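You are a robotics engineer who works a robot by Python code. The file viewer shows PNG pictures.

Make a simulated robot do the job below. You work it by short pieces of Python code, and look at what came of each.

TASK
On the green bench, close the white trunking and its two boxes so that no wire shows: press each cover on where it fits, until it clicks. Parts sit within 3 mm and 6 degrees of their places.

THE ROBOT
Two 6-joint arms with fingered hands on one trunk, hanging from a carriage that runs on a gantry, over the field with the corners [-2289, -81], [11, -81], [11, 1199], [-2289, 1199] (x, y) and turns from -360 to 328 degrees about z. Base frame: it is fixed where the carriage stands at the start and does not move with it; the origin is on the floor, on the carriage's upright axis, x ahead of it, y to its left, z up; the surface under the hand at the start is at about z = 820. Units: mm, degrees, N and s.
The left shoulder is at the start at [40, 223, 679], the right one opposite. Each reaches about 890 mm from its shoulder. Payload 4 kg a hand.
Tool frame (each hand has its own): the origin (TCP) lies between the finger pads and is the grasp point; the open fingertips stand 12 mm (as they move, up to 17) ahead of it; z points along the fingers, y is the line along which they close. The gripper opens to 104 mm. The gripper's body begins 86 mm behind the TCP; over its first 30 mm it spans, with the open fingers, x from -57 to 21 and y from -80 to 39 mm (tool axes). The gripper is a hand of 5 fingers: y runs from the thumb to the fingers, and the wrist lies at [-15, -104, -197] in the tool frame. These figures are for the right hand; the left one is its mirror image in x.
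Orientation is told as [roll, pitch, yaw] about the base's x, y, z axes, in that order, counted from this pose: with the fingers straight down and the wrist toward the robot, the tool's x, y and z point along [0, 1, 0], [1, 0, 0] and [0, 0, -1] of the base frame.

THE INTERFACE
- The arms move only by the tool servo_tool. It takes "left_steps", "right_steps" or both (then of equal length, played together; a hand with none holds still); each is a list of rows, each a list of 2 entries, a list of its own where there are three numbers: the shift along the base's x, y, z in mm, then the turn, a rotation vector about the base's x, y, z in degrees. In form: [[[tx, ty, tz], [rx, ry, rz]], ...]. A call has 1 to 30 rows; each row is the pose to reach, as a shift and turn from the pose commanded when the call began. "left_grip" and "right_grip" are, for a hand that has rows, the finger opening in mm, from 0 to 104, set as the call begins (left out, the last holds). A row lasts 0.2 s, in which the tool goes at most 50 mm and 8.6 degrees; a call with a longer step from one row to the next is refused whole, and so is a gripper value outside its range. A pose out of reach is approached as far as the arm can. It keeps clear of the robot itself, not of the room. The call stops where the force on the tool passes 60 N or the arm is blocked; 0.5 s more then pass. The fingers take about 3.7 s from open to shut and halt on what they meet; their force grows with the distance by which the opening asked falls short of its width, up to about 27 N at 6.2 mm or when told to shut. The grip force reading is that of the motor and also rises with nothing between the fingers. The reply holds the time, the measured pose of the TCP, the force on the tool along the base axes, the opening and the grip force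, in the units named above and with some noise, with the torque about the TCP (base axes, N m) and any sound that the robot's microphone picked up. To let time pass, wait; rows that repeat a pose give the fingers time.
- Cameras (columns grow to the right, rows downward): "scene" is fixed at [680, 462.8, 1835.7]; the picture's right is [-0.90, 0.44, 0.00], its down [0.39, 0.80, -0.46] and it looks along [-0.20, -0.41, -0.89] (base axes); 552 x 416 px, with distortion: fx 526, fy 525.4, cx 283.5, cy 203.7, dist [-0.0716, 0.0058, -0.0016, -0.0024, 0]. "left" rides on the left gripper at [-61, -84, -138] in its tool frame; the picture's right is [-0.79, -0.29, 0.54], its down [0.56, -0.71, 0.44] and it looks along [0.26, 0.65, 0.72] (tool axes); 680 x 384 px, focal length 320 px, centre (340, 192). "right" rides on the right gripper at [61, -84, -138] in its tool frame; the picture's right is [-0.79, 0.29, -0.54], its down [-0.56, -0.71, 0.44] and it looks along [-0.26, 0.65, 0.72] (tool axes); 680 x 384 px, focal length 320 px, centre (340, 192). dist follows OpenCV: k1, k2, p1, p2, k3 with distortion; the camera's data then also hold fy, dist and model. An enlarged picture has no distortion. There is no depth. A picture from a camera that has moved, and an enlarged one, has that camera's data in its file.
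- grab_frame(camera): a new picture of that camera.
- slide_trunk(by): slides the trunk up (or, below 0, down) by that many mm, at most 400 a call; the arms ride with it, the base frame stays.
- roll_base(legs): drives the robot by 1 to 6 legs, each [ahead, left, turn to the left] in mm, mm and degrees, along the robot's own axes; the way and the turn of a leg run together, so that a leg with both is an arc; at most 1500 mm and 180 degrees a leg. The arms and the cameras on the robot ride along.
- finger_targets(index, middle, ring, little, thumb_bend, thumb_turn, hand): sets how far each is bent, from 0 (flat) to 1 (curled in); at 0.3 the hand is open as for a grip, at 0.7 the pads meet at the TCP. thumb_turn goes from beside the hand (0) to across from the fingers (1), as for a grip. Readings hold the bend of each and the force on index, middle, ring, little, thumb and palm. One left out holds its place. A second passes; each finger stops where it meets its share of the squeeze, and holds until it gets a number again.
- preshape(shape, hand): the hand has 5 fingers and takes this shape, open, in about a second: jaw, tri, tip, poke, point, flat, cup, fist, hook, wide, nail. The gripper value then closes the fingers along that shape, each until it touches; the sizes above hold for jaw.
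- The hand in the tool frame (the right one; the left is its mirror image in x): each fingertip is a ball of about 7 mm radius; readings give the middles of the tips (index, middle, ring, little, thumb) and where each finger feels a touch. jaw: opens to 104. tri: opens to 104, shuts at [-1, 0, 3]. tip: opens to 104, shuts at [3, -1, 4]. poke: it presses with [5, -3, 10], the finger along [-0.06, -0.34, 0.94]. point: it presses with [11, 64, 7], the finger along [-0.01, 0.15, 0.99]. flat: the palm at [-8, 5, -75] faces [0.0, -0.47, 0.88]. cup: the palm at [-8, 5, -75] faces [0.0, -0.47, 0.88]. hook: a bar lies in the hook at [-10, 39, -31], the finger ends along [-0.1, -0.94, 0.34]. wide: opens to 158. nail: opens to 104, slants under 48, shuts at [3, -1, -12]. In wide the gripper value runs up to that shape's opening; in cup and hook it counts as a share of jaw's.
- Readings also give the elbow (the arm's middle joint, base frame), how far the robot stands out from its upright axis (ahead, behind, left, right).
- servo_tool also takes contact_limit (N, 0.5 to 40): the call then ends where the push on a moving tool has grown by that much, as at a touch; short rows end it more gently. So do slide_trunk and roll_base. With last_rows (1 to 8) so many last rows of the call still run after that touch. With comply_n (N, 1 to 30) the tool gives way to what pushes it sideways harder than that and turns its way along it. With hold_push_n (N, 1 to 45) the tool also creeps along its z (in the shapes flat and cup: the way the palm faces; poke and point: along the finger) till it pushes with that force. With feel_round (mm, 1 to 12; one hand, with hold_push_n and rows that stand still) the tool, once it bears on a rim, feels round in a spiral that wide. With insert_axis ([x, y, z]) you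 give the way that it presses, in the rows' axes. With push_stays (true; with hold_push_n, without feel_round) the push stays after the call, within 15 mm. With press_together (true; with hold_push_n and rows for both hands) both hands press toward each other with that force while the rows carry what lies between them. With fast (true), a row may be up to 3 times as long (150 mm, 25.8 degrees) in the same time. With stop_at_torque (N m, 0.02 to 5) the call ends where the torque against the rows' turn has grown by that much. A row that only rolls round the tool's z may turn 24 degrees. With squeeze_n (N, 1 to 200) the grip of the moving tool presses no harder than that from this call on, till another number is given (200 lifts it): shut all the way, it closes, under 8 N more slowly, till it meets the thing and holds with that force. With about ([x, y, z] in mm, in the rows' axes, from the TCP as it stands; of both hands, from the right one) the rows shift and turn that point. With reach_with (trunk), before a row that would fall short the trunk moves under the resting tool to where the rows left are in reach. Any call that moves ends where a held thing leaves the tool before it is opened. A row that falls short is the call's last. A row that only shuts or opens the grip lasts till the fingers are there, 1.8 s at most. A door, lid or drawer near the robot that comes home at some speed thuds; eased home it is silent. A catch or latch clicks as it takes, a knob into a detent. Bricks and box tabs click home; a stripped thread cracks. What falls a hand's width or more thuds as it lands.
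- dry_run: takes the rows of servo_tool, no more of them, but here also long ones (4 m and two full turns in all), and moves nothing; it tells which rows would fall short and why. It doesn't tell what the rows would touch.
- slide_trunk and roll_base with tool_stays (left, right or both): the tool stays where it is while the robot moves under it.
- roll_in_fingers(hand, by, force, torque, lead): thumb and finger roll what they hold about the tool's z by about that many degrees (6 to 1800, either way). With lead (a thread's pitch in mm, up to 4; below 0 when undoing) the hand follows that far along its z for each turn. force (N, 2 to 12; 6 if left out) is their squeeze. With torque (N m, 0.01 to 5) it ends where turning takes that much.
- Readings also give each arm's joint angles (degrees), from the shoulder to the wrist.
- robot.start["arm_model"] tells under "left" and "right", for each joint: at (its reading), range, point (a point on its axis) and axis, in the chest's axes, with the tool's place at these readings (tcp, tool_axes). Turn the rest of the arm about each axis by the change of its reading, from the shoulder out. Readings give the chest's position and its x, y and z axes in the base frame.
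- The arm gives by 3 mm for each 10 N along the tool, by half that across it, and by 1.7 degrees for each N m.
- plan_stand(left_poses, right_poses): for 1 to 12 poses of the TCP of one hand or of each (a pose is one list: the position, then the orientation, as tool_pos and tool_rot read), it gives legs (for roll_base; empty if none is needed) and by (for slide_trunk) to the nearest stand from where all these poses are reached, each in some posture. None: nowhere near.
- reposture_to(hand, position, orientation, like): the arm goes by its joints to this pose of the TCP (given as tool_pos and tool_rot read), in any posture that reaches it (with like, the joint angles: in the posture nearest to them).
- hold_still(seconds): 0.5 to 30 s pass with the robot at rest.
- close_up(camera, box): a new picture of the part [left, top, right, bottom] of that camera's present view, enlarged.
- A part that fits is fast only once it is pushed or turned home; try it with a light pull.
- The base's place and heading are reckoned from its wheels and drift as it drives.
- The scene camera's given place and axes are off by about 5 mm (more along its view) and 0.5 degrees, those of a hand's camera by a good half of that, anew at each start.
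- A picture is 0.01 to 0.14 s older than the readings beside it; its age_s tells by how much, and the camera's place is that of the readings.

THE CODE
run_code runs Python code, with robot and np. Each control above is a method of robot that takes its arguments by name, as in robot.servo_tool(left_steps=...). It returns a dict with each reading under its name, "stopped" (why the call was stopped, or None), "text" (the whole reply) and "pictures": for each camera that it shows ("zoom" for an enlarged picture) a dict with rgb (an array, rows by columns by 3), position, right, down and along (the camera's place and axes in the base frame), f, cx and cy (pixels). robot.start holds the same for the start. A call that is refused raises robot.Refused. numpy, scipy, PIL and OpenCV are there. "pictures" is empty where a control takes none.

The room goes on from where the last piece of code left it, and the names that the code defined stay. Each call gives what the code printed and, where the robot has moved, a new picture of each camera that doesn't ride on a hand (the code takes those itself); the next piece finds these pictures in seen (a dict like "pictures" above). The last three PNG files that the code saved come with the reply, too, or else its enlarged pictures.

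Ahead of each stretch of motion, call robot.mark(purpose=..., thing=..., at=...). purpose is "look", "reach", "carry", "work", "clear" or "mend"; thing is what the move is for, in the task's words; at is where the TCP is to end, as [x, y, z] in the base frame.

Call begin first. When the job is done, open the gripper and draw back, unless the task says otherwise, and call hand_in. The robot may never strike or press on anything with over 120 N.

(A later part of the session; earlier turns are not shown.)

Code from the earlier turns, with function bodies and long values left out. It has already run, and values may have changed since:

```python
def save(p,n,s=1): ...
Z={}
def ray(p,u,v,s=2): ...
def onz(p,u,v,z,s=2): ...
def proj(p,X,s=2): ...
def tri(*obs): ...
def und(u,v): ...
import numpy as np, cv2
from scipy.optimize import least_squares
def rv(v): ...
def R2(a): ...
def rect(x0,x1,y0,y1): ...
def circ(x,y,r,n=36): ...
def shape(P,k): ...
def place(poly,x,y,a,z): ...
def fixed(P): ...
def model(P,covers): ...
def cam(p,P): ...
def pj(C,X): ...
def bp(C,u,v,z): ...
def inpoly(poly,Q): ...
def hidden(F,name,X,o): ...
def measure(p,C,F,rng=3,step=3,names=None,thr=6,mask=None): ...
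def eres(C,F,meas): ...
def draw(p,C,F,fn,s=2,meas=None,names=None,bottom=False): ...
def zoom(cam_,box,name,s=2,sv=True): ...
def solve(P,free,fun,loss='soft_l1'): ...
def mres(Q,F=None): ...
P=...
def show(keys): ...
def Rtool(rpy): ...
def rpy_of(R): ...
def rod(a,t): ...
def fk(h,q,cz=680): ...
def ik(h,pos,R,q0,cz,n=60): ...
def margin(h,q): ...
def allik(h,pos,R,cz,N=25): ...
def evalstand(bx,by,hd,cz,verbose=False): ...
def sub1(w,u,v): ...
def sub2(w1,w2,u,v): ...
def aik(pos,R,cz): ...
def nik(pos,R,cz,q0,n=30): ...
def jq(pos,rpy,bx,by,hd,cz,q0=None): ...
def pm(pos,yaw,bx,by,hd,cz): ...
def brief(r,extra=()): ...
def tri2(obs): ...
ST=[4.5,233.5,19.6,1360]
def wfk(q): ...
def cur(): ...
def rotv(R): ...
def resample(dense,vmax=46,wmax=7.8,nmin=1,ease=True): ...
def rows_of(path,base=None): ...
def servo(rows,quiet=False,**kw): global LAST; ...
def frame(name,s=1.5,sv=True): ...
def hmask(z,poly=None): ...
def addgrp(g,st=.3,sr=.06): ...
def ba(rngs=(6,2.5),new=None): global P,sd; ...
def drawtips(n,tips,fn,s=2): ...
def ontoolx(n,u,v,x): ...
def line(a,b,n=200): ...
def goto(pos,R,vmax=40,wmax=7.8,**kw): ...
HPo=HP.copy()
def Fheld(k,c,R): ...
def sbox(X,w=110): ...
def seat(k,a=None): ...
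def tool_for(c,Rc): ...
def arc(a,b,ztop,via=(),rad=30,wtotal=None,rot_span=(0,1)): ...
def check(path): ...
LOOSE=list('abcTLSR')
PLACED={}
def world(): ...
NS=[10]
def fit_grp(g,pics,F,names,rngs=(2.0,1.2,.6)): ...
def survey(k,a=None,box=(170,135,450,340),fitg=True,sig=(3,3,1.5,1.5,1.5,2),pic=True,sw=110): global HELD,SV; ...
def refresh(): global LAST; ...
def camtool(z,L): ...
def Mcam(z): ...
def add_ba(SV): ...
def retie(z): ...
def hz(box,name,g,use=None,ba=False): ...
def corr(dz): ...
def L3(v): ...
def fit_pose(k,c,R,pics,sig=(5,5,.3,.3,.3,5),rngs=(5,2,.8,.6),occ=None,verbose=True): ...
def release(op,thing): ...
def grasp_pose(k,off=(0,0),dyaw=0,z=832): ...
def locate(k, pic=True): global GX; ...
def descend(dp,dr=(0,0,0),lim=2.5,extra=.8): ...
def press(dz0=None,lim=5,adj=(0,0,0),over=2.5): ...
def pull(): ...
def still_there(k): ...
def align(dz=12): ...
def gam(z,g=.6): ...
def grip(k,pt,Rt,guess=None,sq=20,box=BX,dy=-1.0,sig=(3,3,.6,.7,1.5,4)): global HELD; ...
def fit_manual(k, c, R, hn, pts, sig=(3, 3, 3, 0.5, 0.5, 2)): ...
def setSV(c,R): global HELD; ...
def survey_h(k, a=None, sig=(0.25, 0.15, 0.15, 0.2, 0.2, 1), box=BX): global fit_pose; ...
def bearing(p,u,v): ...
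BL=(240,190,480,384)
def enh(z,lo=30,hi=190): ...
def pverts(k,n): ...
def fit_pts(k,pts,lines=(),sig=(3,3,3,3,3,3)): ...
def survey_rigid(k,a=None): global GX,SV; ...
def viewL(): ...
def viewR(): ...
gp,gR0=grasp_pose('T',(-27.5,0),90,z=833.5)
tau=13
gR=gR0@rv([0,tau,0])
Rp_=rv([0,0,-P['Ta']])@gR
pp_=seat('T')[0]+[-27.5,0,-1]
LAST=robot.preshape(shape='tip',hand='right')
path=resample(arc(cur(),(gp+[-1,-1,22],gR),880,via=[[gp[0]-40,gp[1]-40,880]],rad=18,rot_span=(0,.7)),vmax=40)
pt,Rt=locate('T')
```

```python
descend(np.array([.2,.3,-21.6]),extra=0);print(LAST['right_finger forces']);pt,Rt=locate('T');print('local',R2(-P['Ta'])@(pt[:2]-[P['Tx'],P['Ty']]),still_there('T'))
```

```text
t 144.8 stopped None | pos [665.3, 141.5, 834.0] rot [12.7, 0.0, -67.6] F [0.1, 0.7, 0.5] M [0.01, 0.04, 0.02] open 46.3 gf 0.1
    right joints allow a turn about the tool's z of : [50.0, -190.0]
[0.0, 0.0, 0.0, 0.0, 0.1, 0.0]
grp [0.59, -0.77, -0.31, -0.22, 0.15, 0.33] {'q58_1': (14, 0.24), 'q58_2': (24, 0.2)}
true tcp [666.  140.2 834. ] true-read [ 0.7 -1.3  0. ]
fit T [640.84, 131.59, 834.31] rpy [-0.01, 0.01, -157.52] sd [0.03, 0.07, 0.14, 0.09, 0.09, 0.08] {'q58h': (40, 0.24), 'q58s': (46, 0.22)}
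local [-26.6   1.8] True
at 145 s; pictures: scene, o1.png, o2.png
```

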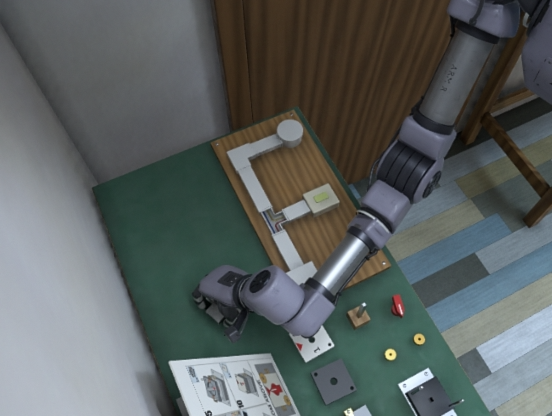

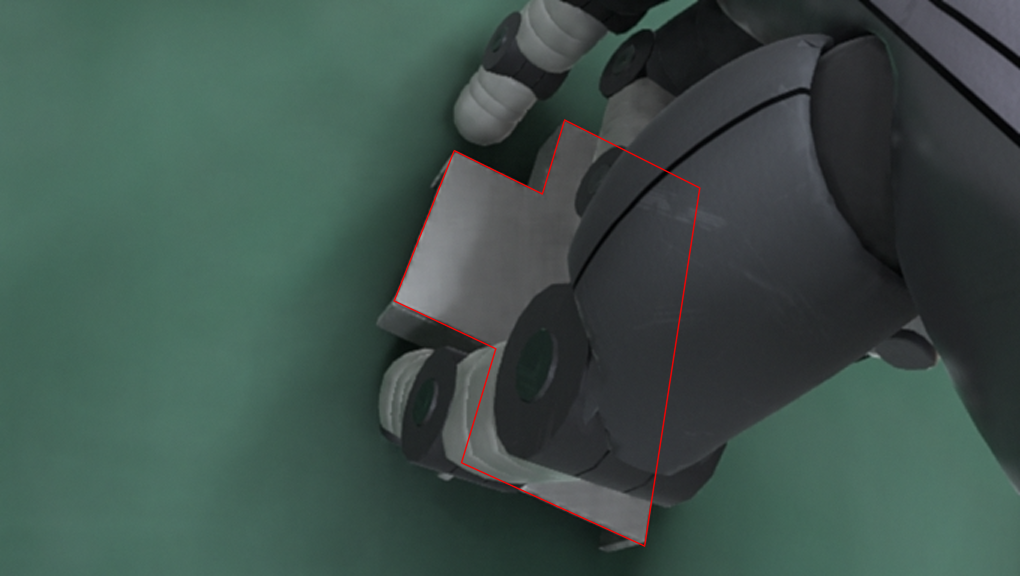

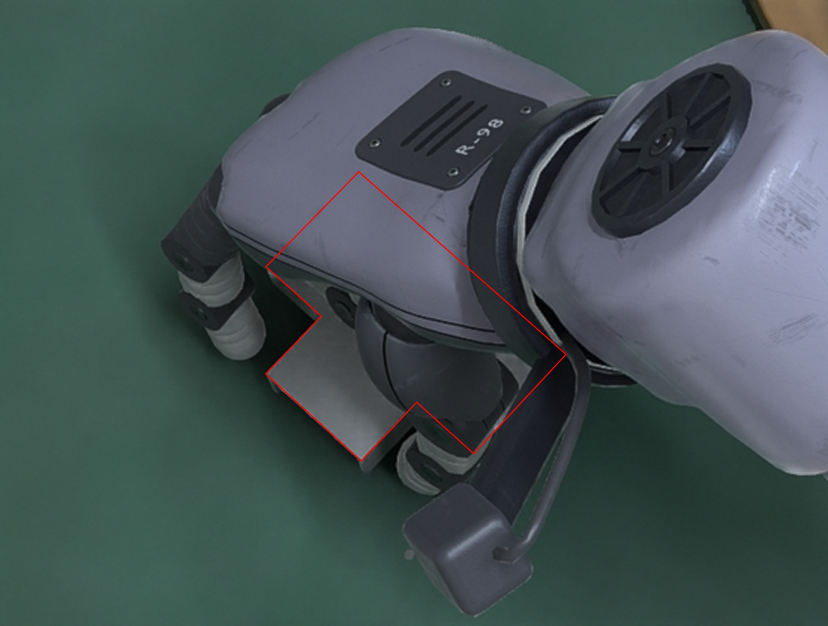

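```python
p0_,_=cur()
servo([[[0,0,-1.5],[0,0,0]]]*4,right_grip=0,squeeze_n=15);print(LAST['right_finger forces'],LAST['right_fingertips'])
HP=np.array([(1020,228),(860,195),(695,148),(645,165),(550,226),(526,262),(500,284),(490,322),(503,342),(530,340),(548,300),(562,300),(560,340),(552,375),(556,404),(525,420),(470,423),(460,450),(483,492),(560,512),(630,530),(668,492),(720,464),(764,464),(855,576),(1020,576)])/1.5
g='q%d'%NS[0];LOOSE.remove('T');c=np.array([P['Tx'],P['Ty'],P['zb']+P['fh']]);pt=pt+cur()[0]-p0_
hz(BL,g+'g',g);zoom('scene',sbox(c,90),g+'gs',sv=False)
c,Rc,M=fit_pose('T',c,rv([0,0,P['Ta']]),[g+'g',g+'gs'],sig=(3,3,.6,1,1,5),rngs=(5,3,1.5,.7,.6))
HELD=(Rt.T@(c-pt),Rt.T@Rc);print('in hand',HELD[0])
for n,fn in ((g+'g','o1.png'),(g+'gs','o2.png')): draw(gam(Z[n],.8),cam(Z[n],P),Fheld('T',c,Rc),fn,meas=M[n],s=1.5)
```

```text
t 146.0 stopped None | pos [665.4, 140.8, 832.6] rot [12.6, 0.0, -67.6] F [0.6, -0.1, 0.0] M [-0.02, 0.0, -0.01] open 30.9 gf 14.6
    left_mean force : [0.14, -0.04, -0.04]
    right_mean force : [0.34, 0.02, -0.1]
    right_touch : [[6.9, 15.7, 4.7], None, None, None, [-1.3, -17.8, 2.7]]
    right joints allow a turn about the tool's z of : [50.0, -190.0]
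[11.8, 0.1, 0.0, 0.0, 11.8, 0.0] [[7.3, 20.3, 4.3], [-10.4, -3.4, -49.2], [-25.9, -6.5, -56.7], [-42.0, -9.8, -64.4], [-2.3, -23.0, 3.2]]
fit T [641.06, 128.97, 836.52] rpy [0.03, -0.65, -153.41] sd [0.04, 0.17, 0.35, 0.36, 0.37, 0.12] {'q58g': (49, 0.17), 'q58gs': (36, 0.98)}
in hand [-25.7   0.   -9.7]
at 146 s; pictures: scene, o1.png, o2.png
```

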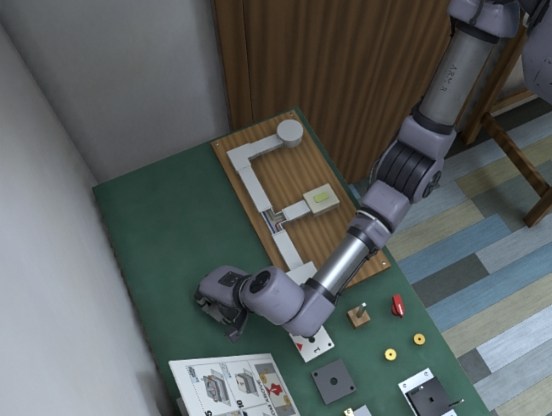

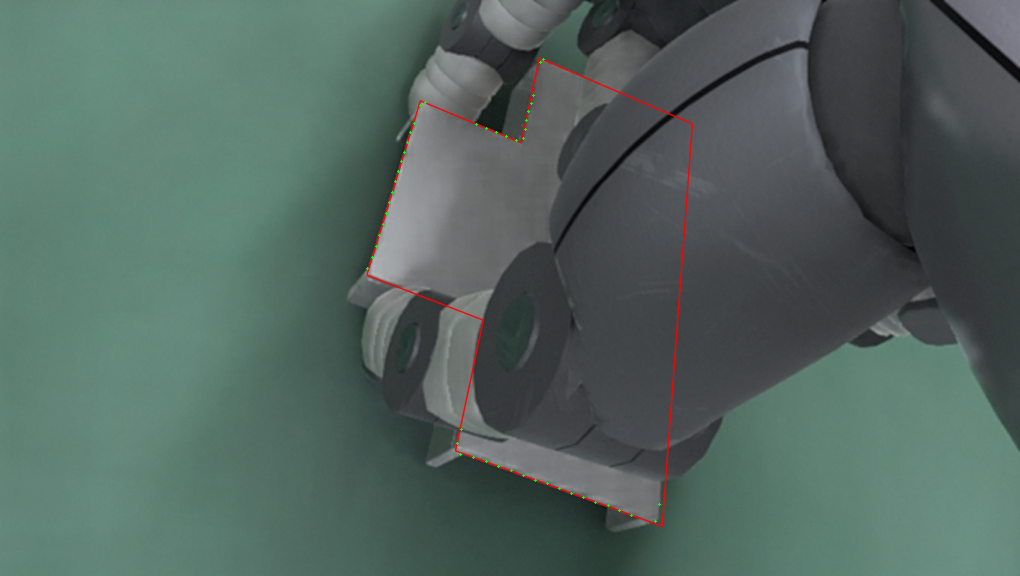

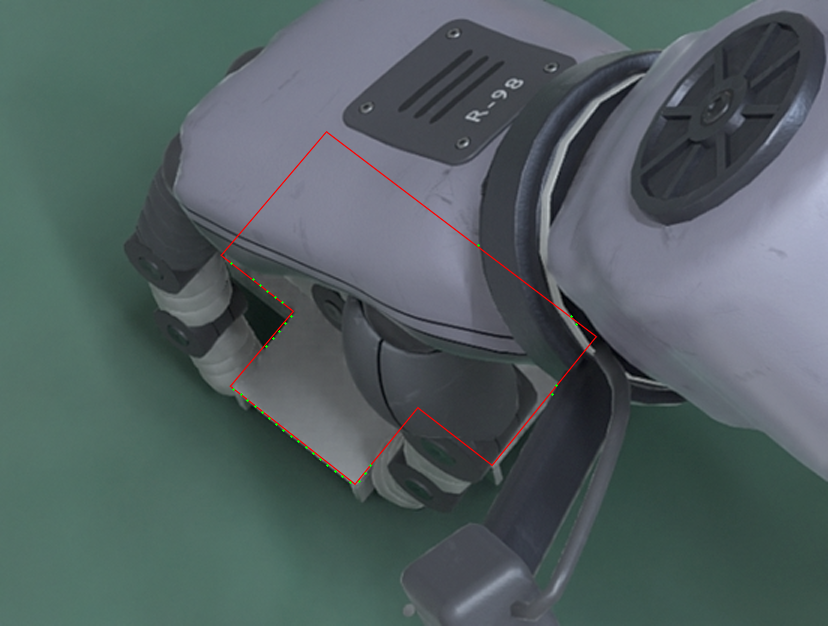

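```python
c,Rc,M=fit_pose('T',c+[0,-1.3,-2.2],Rc,[g+'g'],sig=(3,3,1.5,1,1,3),rngs=(1.5,.7,.6));HELD=(Rt.T@(c-pt),Rt.T@Rc);print('in hand',HELD[0])
cs,Rs=seat('T');tp,tR=tool_for(cs+[0,0,19],Rs);print(cs,tp,rpy_of(tR))
path=resample(arc(cur(),(tp,tR),888,rad=16,rot_span=(0,.97)),vmax=26,wmax=7.6);check(path);print(np.array([np.r_[p,rpy_of(R)] for p,R in path])[[0,1,2,3,10,-3,-2,-1]])
if robot.dry_run(right_steps=rows_of(path+[(tp-[0,0,24],tR)]))['text'].startswith('every'):
    robot.mark(purpose='carry',thing='tee cover',at=L3(tp-[0,0,19]))
    servo(rows_of(path));GX=np.zeros(6)
    survey_rigid('T');g=SV['g'];hz(BL,g+'h',g);zoom('scene',sbox(cs,80),g+'s',sv=False)
    for n,fn in ((g+'h','o1.png'),(g+'s','o2.png')): draw(gam(Z[n],.8),cam(Z[n],P),Fheld('T',SV['c'],SV['R']),fn,s=1.5)
```

```text
fit T [641.01, 128.31, 835.38] rpy [1.13, -1.04, -153.66] sd [0.04, 0.12, 0.17, 0.43, 0.29, 0.14] {'q58g': (51, 0.13)}
in hand [-26.2   0.6  -8.6]
[484.1  18.1 854.7] [456.6  19.2 871.4] [13.4  1.  86.4]
rows 24 margin (np.float64(15.880687756211946), 1) ymin -174 qend [ -4.4  40.    0.  102.3  77.  -85.7 -54. ] | every row is in reach
[[665.4 140.8 845.4  12.6   0.  -67.6]
 [665.4 140.8 871.1  12.6   0.  -67.6]
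 [657.9 136.4 886.9  12.6   0.1 -61.9]
 [647.9 130.6 888.   12.5   0.1 -54.3]
 [578.9  90.4 888.   12.5   0.7  -1.8]
 [470.4  27.2 888.   13.4   1.1  80.6]
 [459.1  20.6 883.6  13.4   1.   86.4]
 [456.6  19.2 871.4  13.4   1.   86.4]]
t 151.3 stopped None | pos [456.0, 18.2, 871.3] rot [13.8, 1.0, 86.3] F [-0.6, -0.4, 0.4] M [0.0, -0.01, -0.01] open 29.8 gf 15.5
    right_touch : [[7.8, 17.3, 4.0], None, None, None, [0.0, -18.4, 2.7]]
    right joints allow a turn about the tool's z of : [170.0, -30.0]
grp [-0.04, -0.9, 1.25, -0.1, 0.4, -0.07] {'q59_1': (32, 0.53), 'q59_2': (12, 0.43), 'q59_3': (35, 0.2)}
in hand [-26.24, 0.6, -8.62] ERR pos [-1.57, -2.25, 19.39] rot [-0.03, 0.75, -0.14]
at 151 s; pictures: scene, o1.png, o2.png
```

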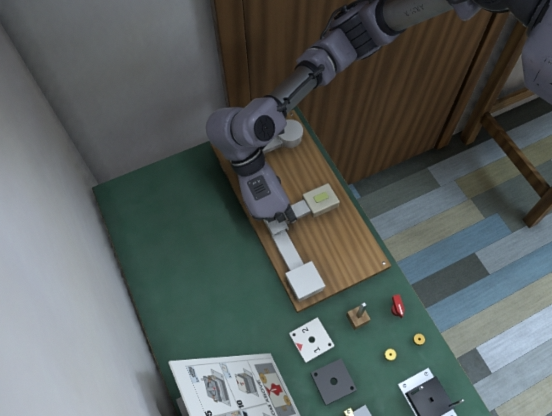

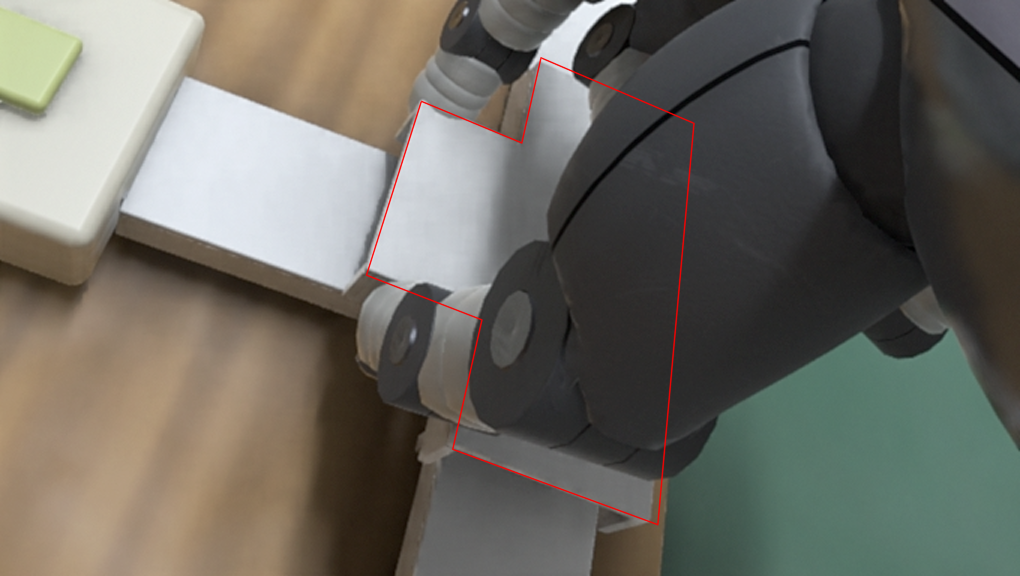

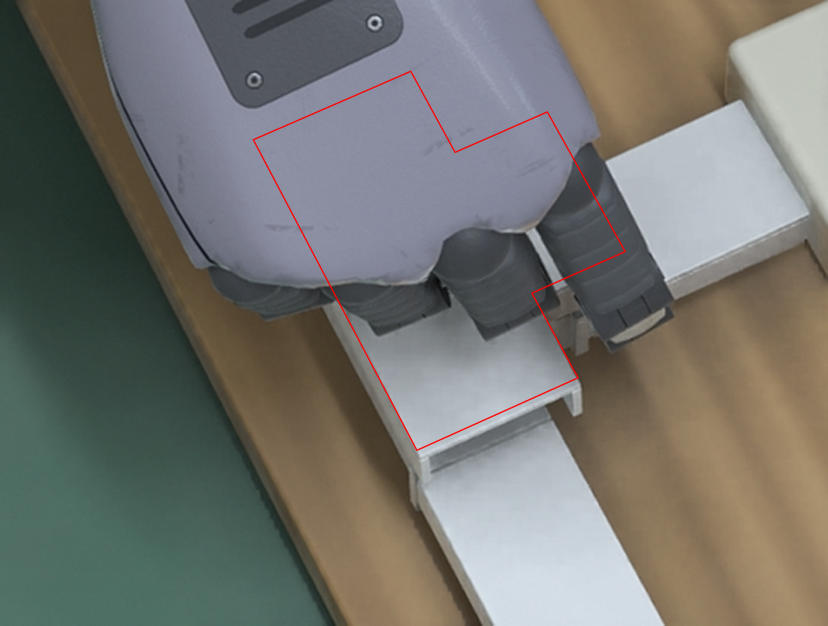

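```python
z=zoom('scene',sbox([420,18,852],60),'sa',sv=False);C=cam(z,P)
m=np.ones(z['rgb'].shape[:2],np.uint8);cv2.fillPoly(m,[np.round(pj(C,np.array([[403,-5,852],[431,-5,852],[431,40,852],[403,40,852.]]))).astype(np.int32)],0);z['mask']=m>0
ca,Ra_,_=fit_pose('a',np.array([426.4,18.2,852.42]),rv([0,0,90.9]),['sa'],sig=(.1,.4,.02,.02,.02,.7),rngs=(.8,.6));PLACED['a']=(ca,Ra_)
z=zoom('scene',sbox([484,168,867],70),'ss',sv=False);cS,RS,_=fit_pose('S',seat('S')[0],rv([0,0,90]),['ss'],sig=(.6,.6,.05,.05,.05,1),rngs=(1,.6));PLACED['S']=(cS,RS);print(cS-seat('S')[0])
HP=np.array([(1020,228),(860,195),(695,148),(645,165),(550,226),(526,262),(500,284),(490,322),(503,342),(530,340),(548,300),(562,300),(560,340),(552,375),(552,400),(525,416),(470,419),(458,450),(483,492),(560,512),(630,530),(668,492),(720,464),(764,464),(855,576),(1020,576)])/1.5
GX=np.zeros(6);survey_rigid('T')
z=zoom('scene',sbox([484,52,865],32),'sz',sv=False);save(enh(z,30,230),'o1.png',2)
z=hz([300,205,425,300],'hz',SV['g']);save(enh(z,30,240),'o2.png',2)
z=hz([315,315,425,377],'hz2',SV['g']);save(enh(z,20,200),'o3.png',2)
```

```text
fit a [426.4, 18.04, 852.42] rpy [-0.0, -0.0, 91.11] sd [0.1, 0.04, 0.02, 0.02, 0.02, 0.2] {'sa': (28, 0.28)}
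fit S [484.06, 168.01, 867.27] rpy [-0.05, -0.07, 89.9] sd [0.02, 0.03, 0.05, 0.05, 0.05, 0.05] {'ss': (112, 0.29)}
[-0.1 -0.1 -0. ]
grp [-0.09, 0.04, 1.12, -0.37, 0.34, 0.03] {'q60_1': (32, 0.27), 'q60_2': (13, 0.34), 'q60_3': (34, 0.14)}
in hand [-26.24, 0.6, -8.62] ERR pos [-1.6, -1.9, 18.95] rot [-0.3, 0.69, -0.04]
at 151 s; pictures: o1.png, o2.png, o3.png
```

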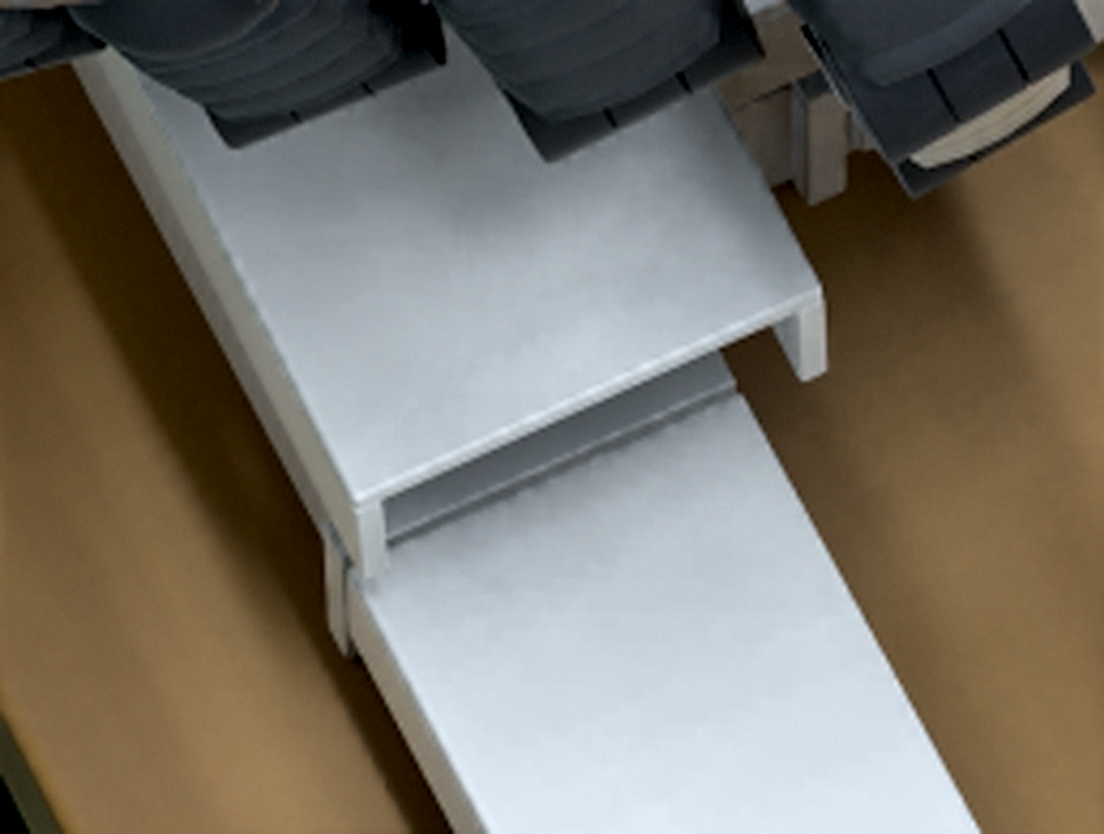

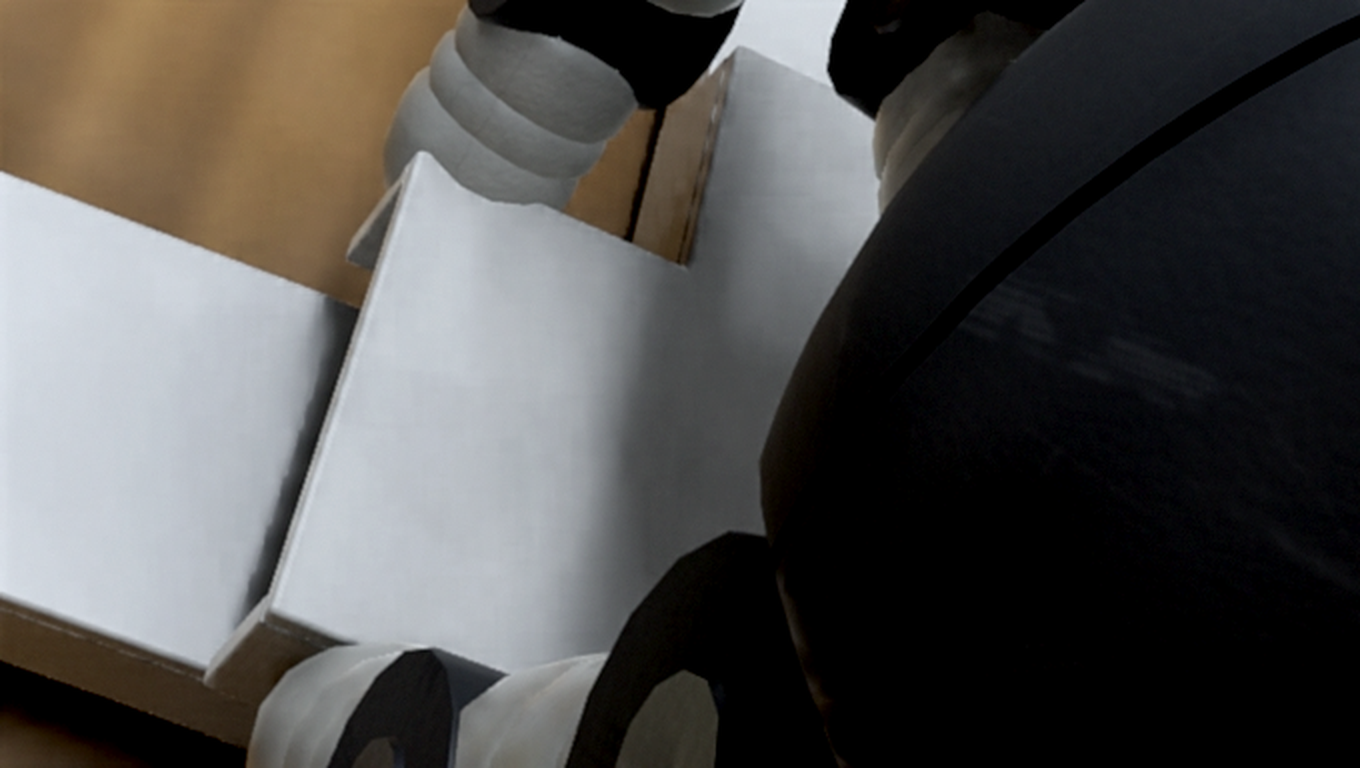

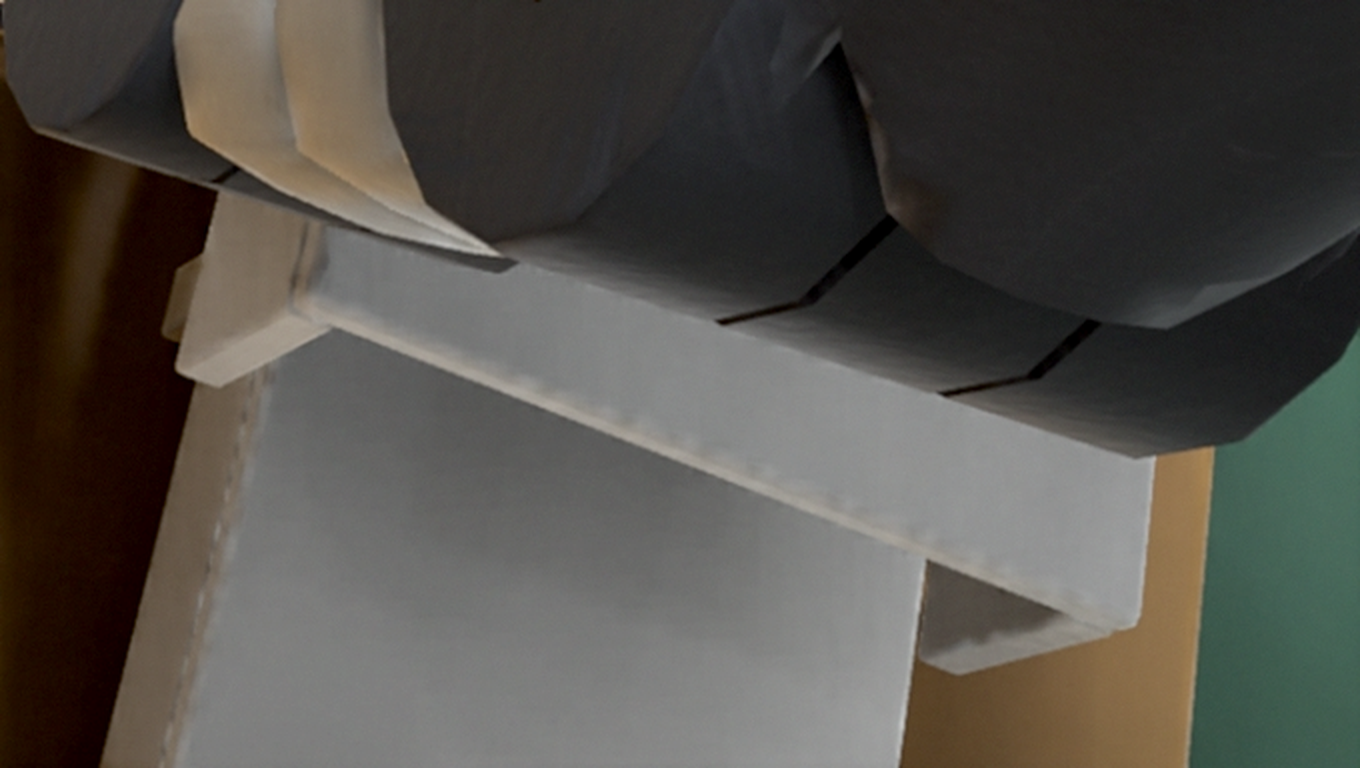

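```python
def fit_joint(k,pts,slines):
    global GX
    g=SV['g'];keys=[g+'_%s%d'%(a,i) for a in 'tr' for i in range(3)];c,R=SV['c'],SV['R']
    F=world();F.update(Fheld(k,c,R));Mt={n:measure(Z[n],cam(Z[n],P),F,rng=2,names=SV['names']) for n in SV['tiles']}
    def f(x):
        Q=dict(P);Q.update(zip(keys,x[6:]));Rr=rv(x[3:6])@R;r=[]
        for n,X,u,v in pts: r+=list((pj(cam(Z[n],Q),c+x[:3]+Rr@np.array(X,float))[0]-[u/2,v/2])/1.3)
        for n,ob,A,B,u,v in slines:
            co,Ro_=PLACED[ob];a,b=pj(cam(Z[n],Q),np.array([co+Ro_@A,co+Ro_@B]));t=(b-a)/np.linalg.norm(b-a);d=np.array([u/2,v/2])-a;r.append((t[0]*d[1]-t[1]*d[0])/1.)
        re=np.concatenate([eres(cam(Z[n],Q),F,Mt[n]) for n in Mt])/1.5
        f.n=len(r)
        return np.r_[r,re,x[6:]/([1.2]*3+[.15]*3),x[:6]/5]
    s=least_squares(f,np.r_[np.zeros(6),GX],method='lm');x=s.x;print('res',s.fun[:f.n],'grp',np.round(x[6:],2).tolist())
    GX=x[6:];P.update(zip(keys,GX));o=cam(Z[SV['tiles'][0]],P)[0]-GX[:3];SV['pt']=o+GX[:3]+rv(GX[3:])@(cur()[0]-o)
    setSV(c+x[:3],rv(x[3:6])@R)
h=17.5;e=38.1;H=-13
TP=[('sz',[h,e,0],354,501),('sz',[h,e,H],361,581),('sz',[-h,e,0],821,286),('sz',[-h,e,H],827,372),
('hz',[-h,e,0],737,44),('hz',[-h,h,0],690,267),('hz',[-e,-h,0],272,611),('hz',[-e,-h,H],202,684),('hz',[-e,h-2,H],345,261),
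('hz2',[-h,-e,0],311,291),('hz2',[-h,-e,H],173,371),('hz2',[h,-e,0],1138,627),('hz2',[h,-e,H],959,676)]
SL=[('hz2','d',[15,0,0],[15,50,0],926,560),('hz2','d',[15,0,0],[15,50,0],901,768),('hz2','d',[-15,0,-10],[-15,50,-10],196,385),('hz2','d',[-15,0,-10],[-15,50,-10],103,768),
('hz','a',[15,-20,0],[15,20,0],0,172),('hz','a',[15,-20,0],[15,20,0],320,293),('hz','a',[-15,-20,0],[-15,20,0],0,596),('hz','a',[-15,-20,0],[-15,20,0],205,668)]
fit_joint('T',TP,SL)
```

```text
res [-0.6  2.5  0.5 -1.2  0.7  3.   0.1 -2.2 -0.3 -0.1 -2.1  0.5 -1.3 -1.2  0.6 -2.1  0.4 -2.2 -1.9  2.9  2.  -1.2 -0.1  1.2  1.6  0.4  0.   1.7 -1.8 -0.6 -1.3
 -1.2  0.   0.5] grp [-0.81, -0.06, 1.3, -0.37, 0.14, -0.03]
in hand [-26.31, 1.08, -6.91] ERR pos [-2.04, -1.6, 17.65] rot [-1.99, 2.93, -0.78]
at 151 s; pictures: none, as the robot has not moved
```

```python
SV['R']=rv([.3,.3,0])@SV['R'];SV['cs']=SV['cs']+[-.3,-.3,0]
align(13.8);survey_rigid('T')
def viewT():
    F=Fheld('T',SV['c'],SV['R']);F['Tb']=(F['T'][0]-SV['R'][:,2]*13,0,1,[])
    z=zoom('scene',sbox([484,52,865],32),'sz',sv=False);draw(enh(z,30,230),cam(z,P),F,'o1.png')
    z=hz([300,205,425,300],'hz',SV['g']);draw(enh(z,30,240),cam(z,P),F,'o2.png')
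    z=hz([315,315,425,377],'hz2',SV['g']);draw(enh(z,20,200),cam(z,P),F,'o3.png')
viewT()
```

```text
[ 1.8  1.  -5.4] [ 1.7 -3.2  0.8]
t 152.1 stopped None | pos [459.1, 19.5, 866.4] rot [10.6, -0.7, 87.2] F [-0.4, 0.0, -0.2] M [0.05, -0.01, -0.03] open 29.8 gf 15.6
    right_touch : [[6.6, 16.8, 4.1], None, None, None, [-0.3, -18.6, 3.1]]
    right joints allow a turn about the tool's z of : [170.0, -40.0]
grp [-0.82, 0.3, 0.6, -0.41, 0.23, -0.08] {'q61_1': (34, 0.26), 'q61_2': (14, 0.33), 'q61_3': (35, 0.14)}
in hand [-26.31, 1.08, -6.91] ERR pos [0.85, 0.33, 13.38] rot [-0.52, -0.27, 0.07]
at 152 s; pictures: scene, o1.png, o2.png, o3.png
```

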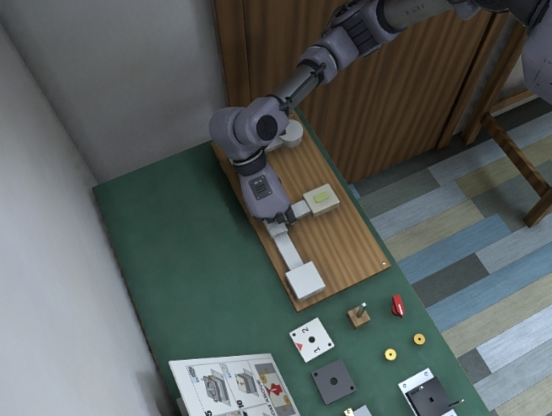

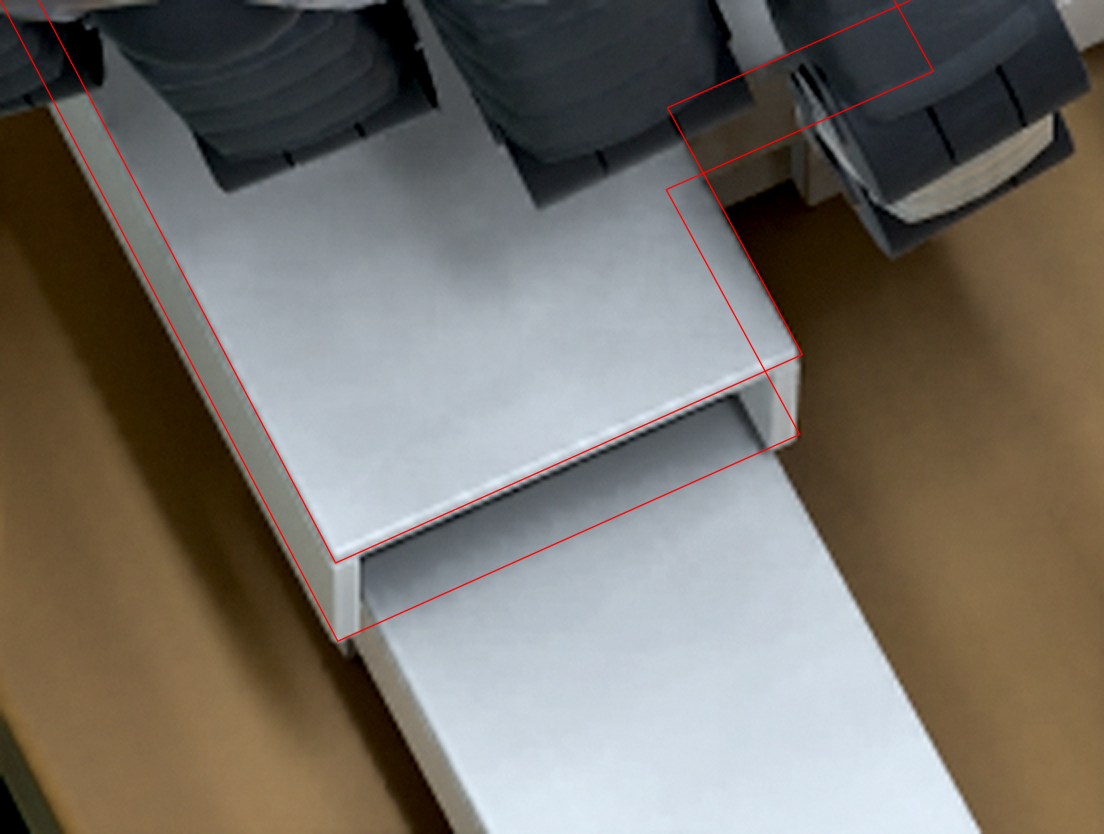

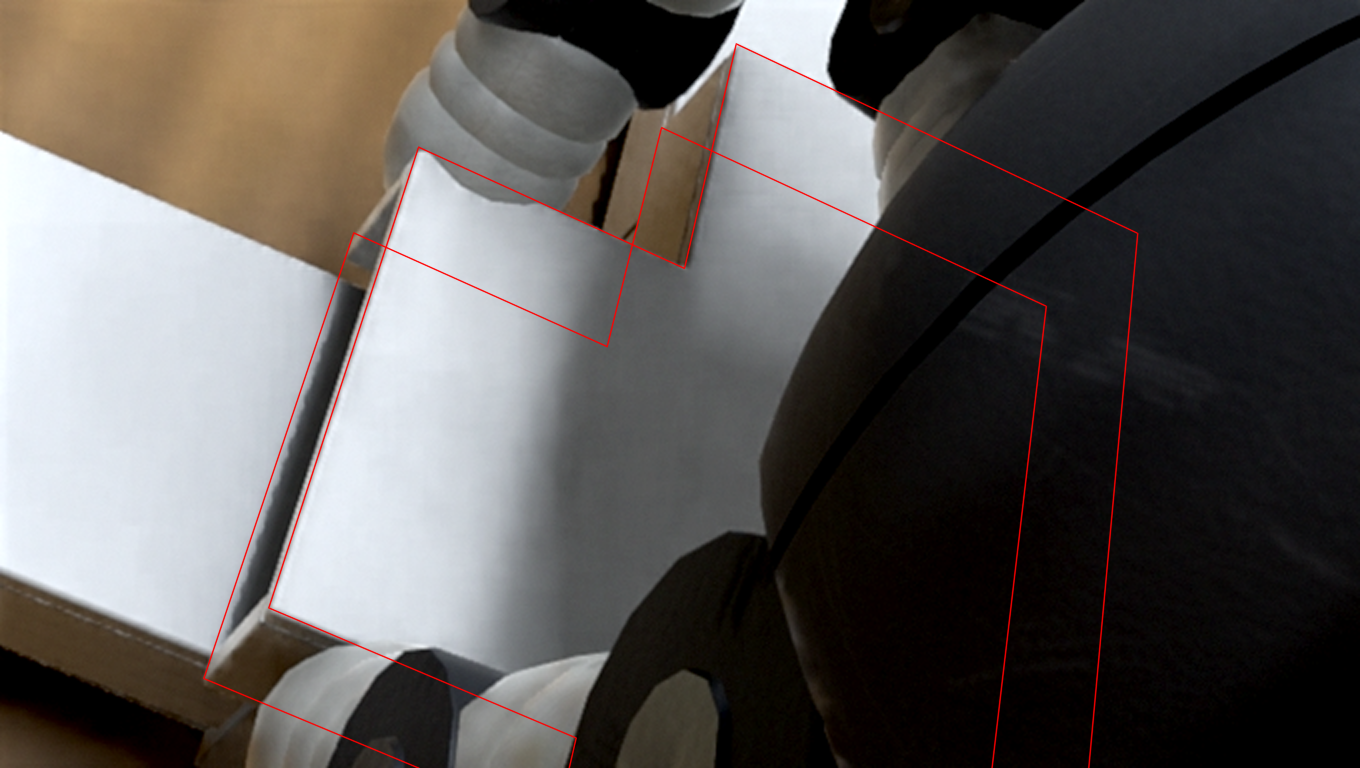

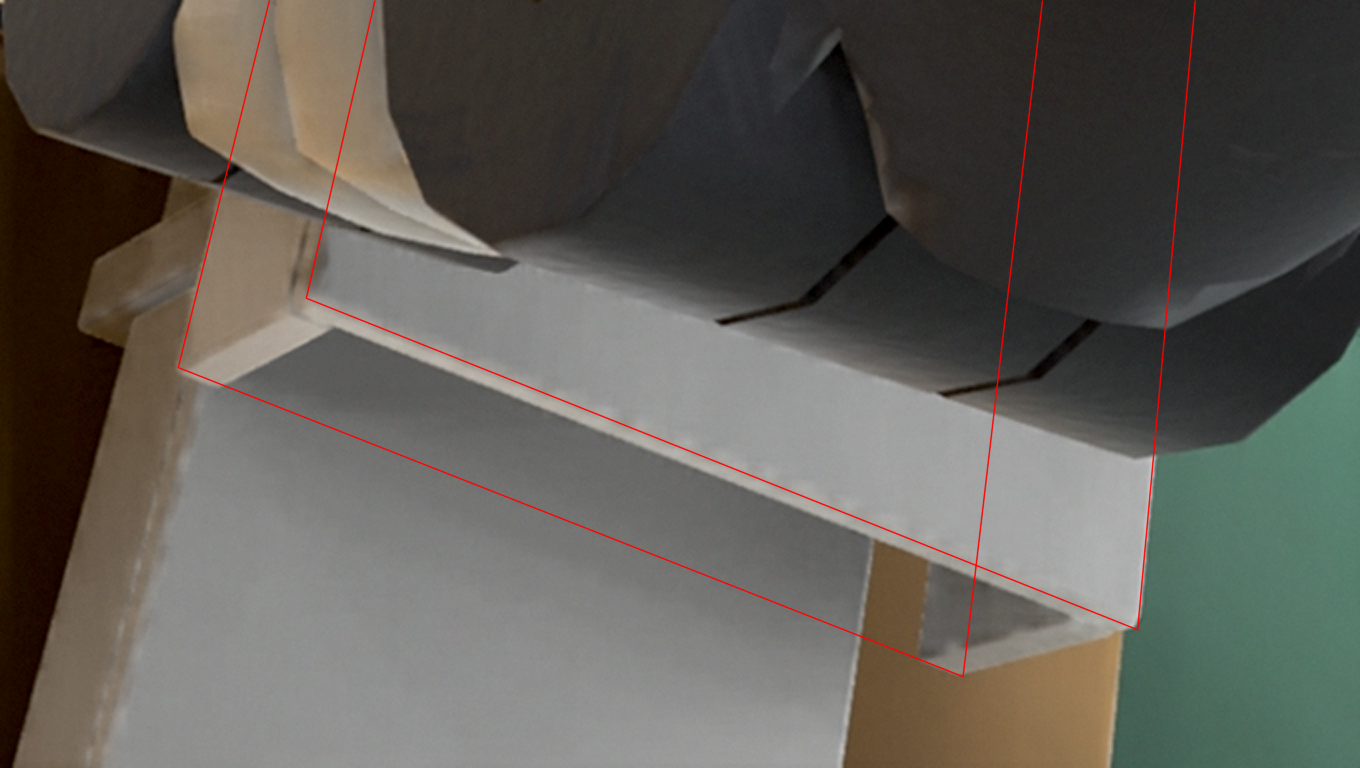

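```python
robot.mark(purpose='work',thing='tee cover',at=L3(cur()[0]-[0,0,13.4]))
servo([[[-.65,-.25,-float(d)],[.2,.2,0]] for d in (.8,1.8,3,4.6)],contact_limit=3)
survey_rigid('T');viewT()
```

```text
t 153.3 stopped None | pos [458.1, 20.0, 862.4] rot [10.6, -0.7, 87.2] F [1.3, -0.8, 0.2] M [-0.02, 0.03, 0.0] open 29.8 gf 14.9
    right_touch : [[7.8, 17.6, 4.4], None, None, None, [-0.4, -17.7, 2.7]]
    right joints allow a turn about the tool's z of : [170.0, -40.0]
grp [-1.29, -0.7, 0.6, -0.41, 0.23, -0.06] {'q62_1': (33, 0.25), 'q62_2': (15, 0.22), 'q62_3': (34, 0.17)}
in hand [-26.31, 1.08, -6.91] ERR pos [-0.67, -0.14, 9.38] rot [-0.52, -0.27, 0.1]
at 153 s; pictures: scene, o1.png, o2.png, o3.png
```

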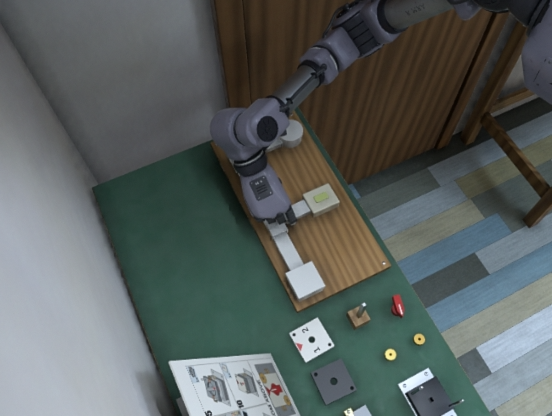

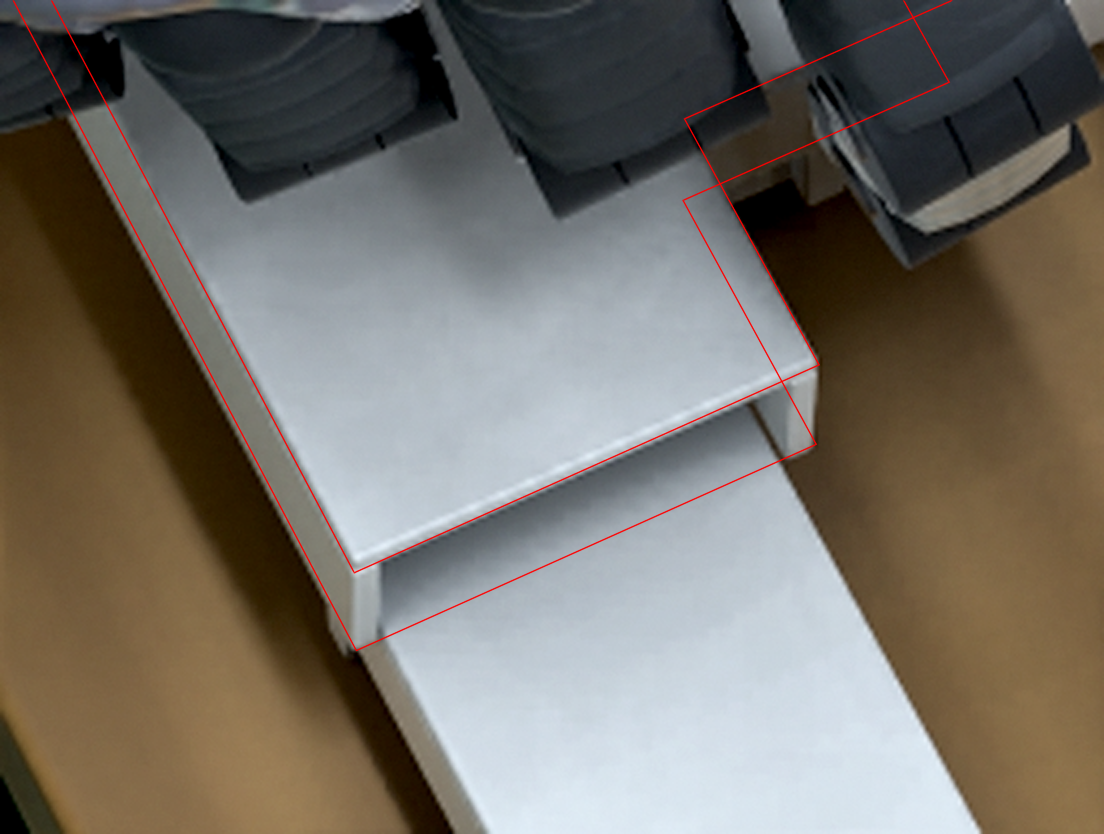

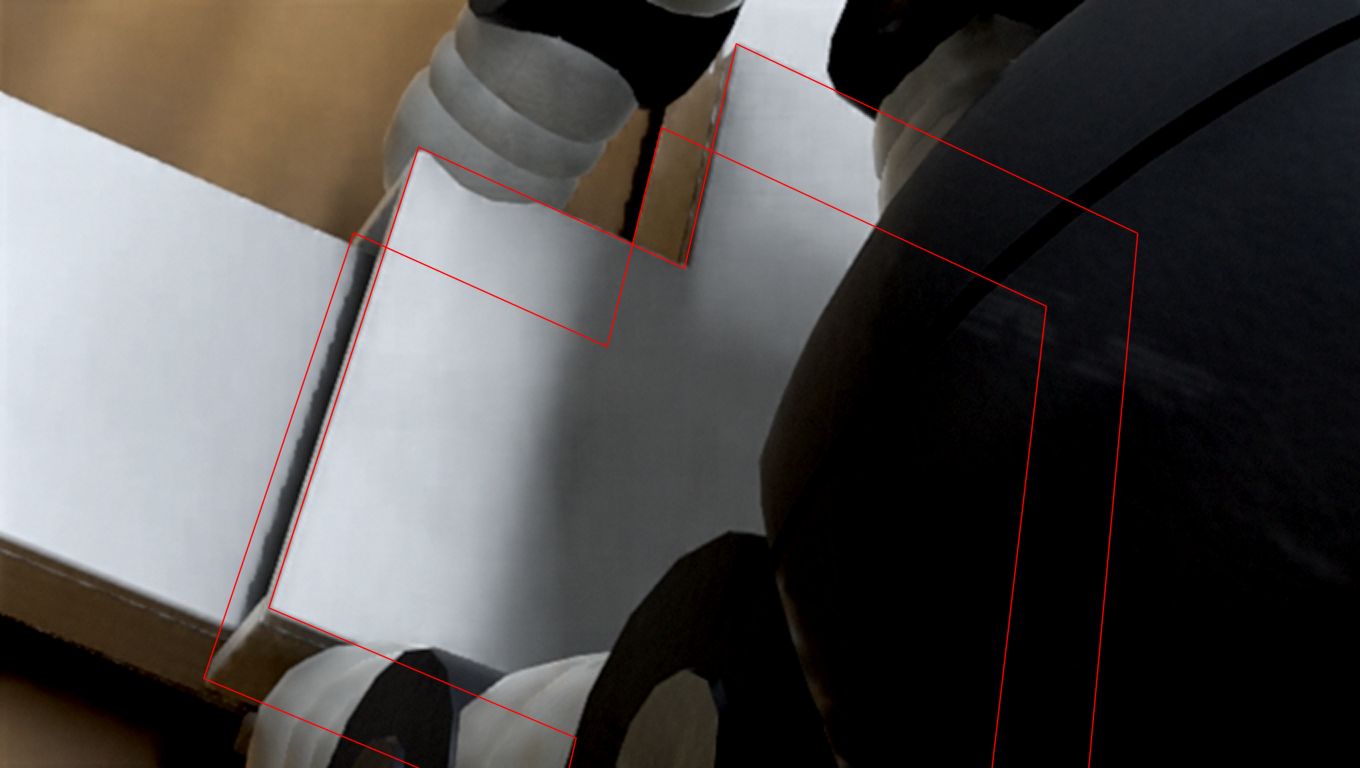

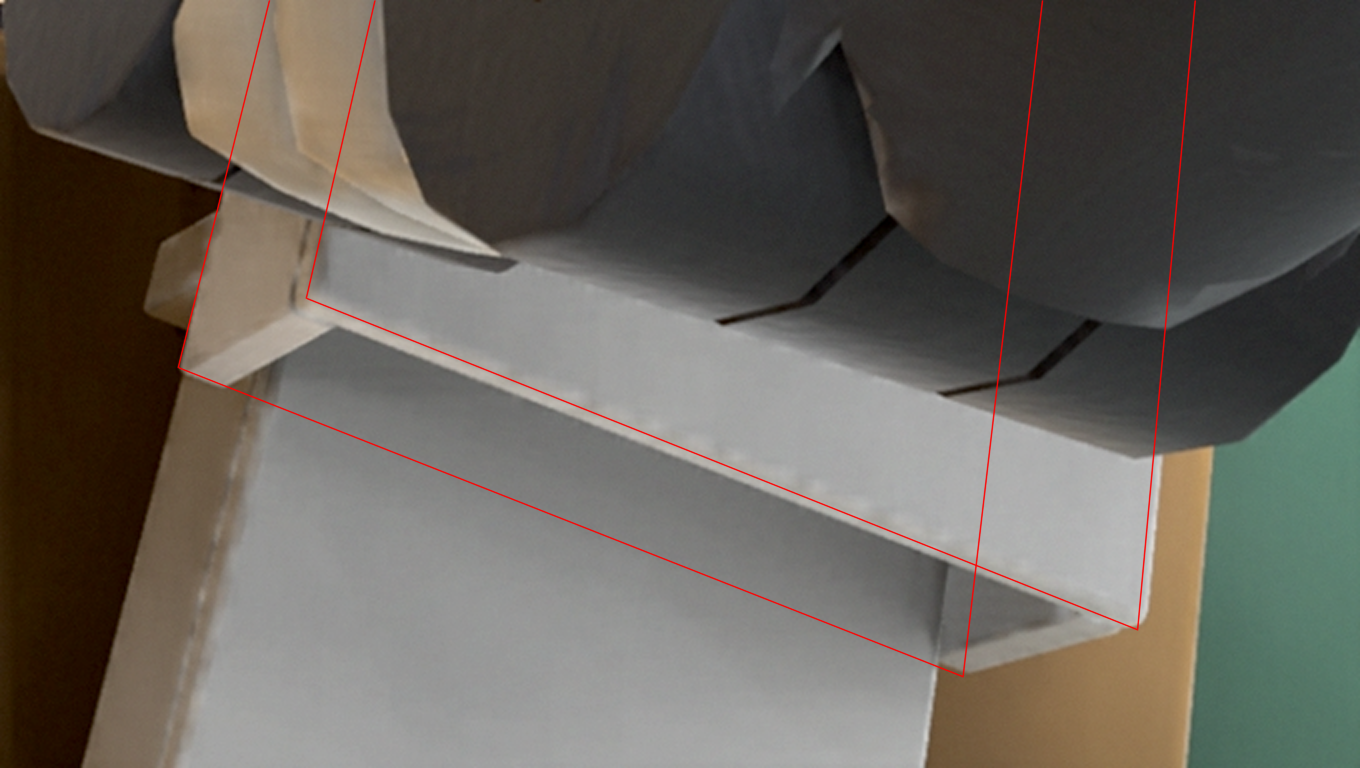

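```python
servo([[[.7,0,-float(d)],[0,0,0]] for d in (0,.6,1.8,3.3,5)],contact_limit=3.5)
survey_rigid('T');viewT()
```

```text
t 154.7 stopped None | pos [458.4, 17.9, 857.2] rot [10.7, -0.7, 87.2] F [-2.7, 0.0, 1.4] M [-0.03, 0.01, -0.01] open 29.8 gf 14.5
    right_touch : [[7.2, 16.3, 4.0], None, None, None, [0.2, -17.1, 2.7]]
    right joints allow a turn about the tool's z of : [170.0, -40.0]
grp [-0.68, 1.34, 0.86, -0.42, 0.11, -0.08] {'q63_1': (32, 0.24), 'q63_2': (15, 0.27), 'q63_3': (36, 0.23)}
in hand [-26.31, 1.08, -6.91] ERR pos [0.6, -0.26, 4.53] rot [-0.53, -0.29, 0.07]
at 155 s; pictures: scene, o1.png, o2.png, o3.png
```

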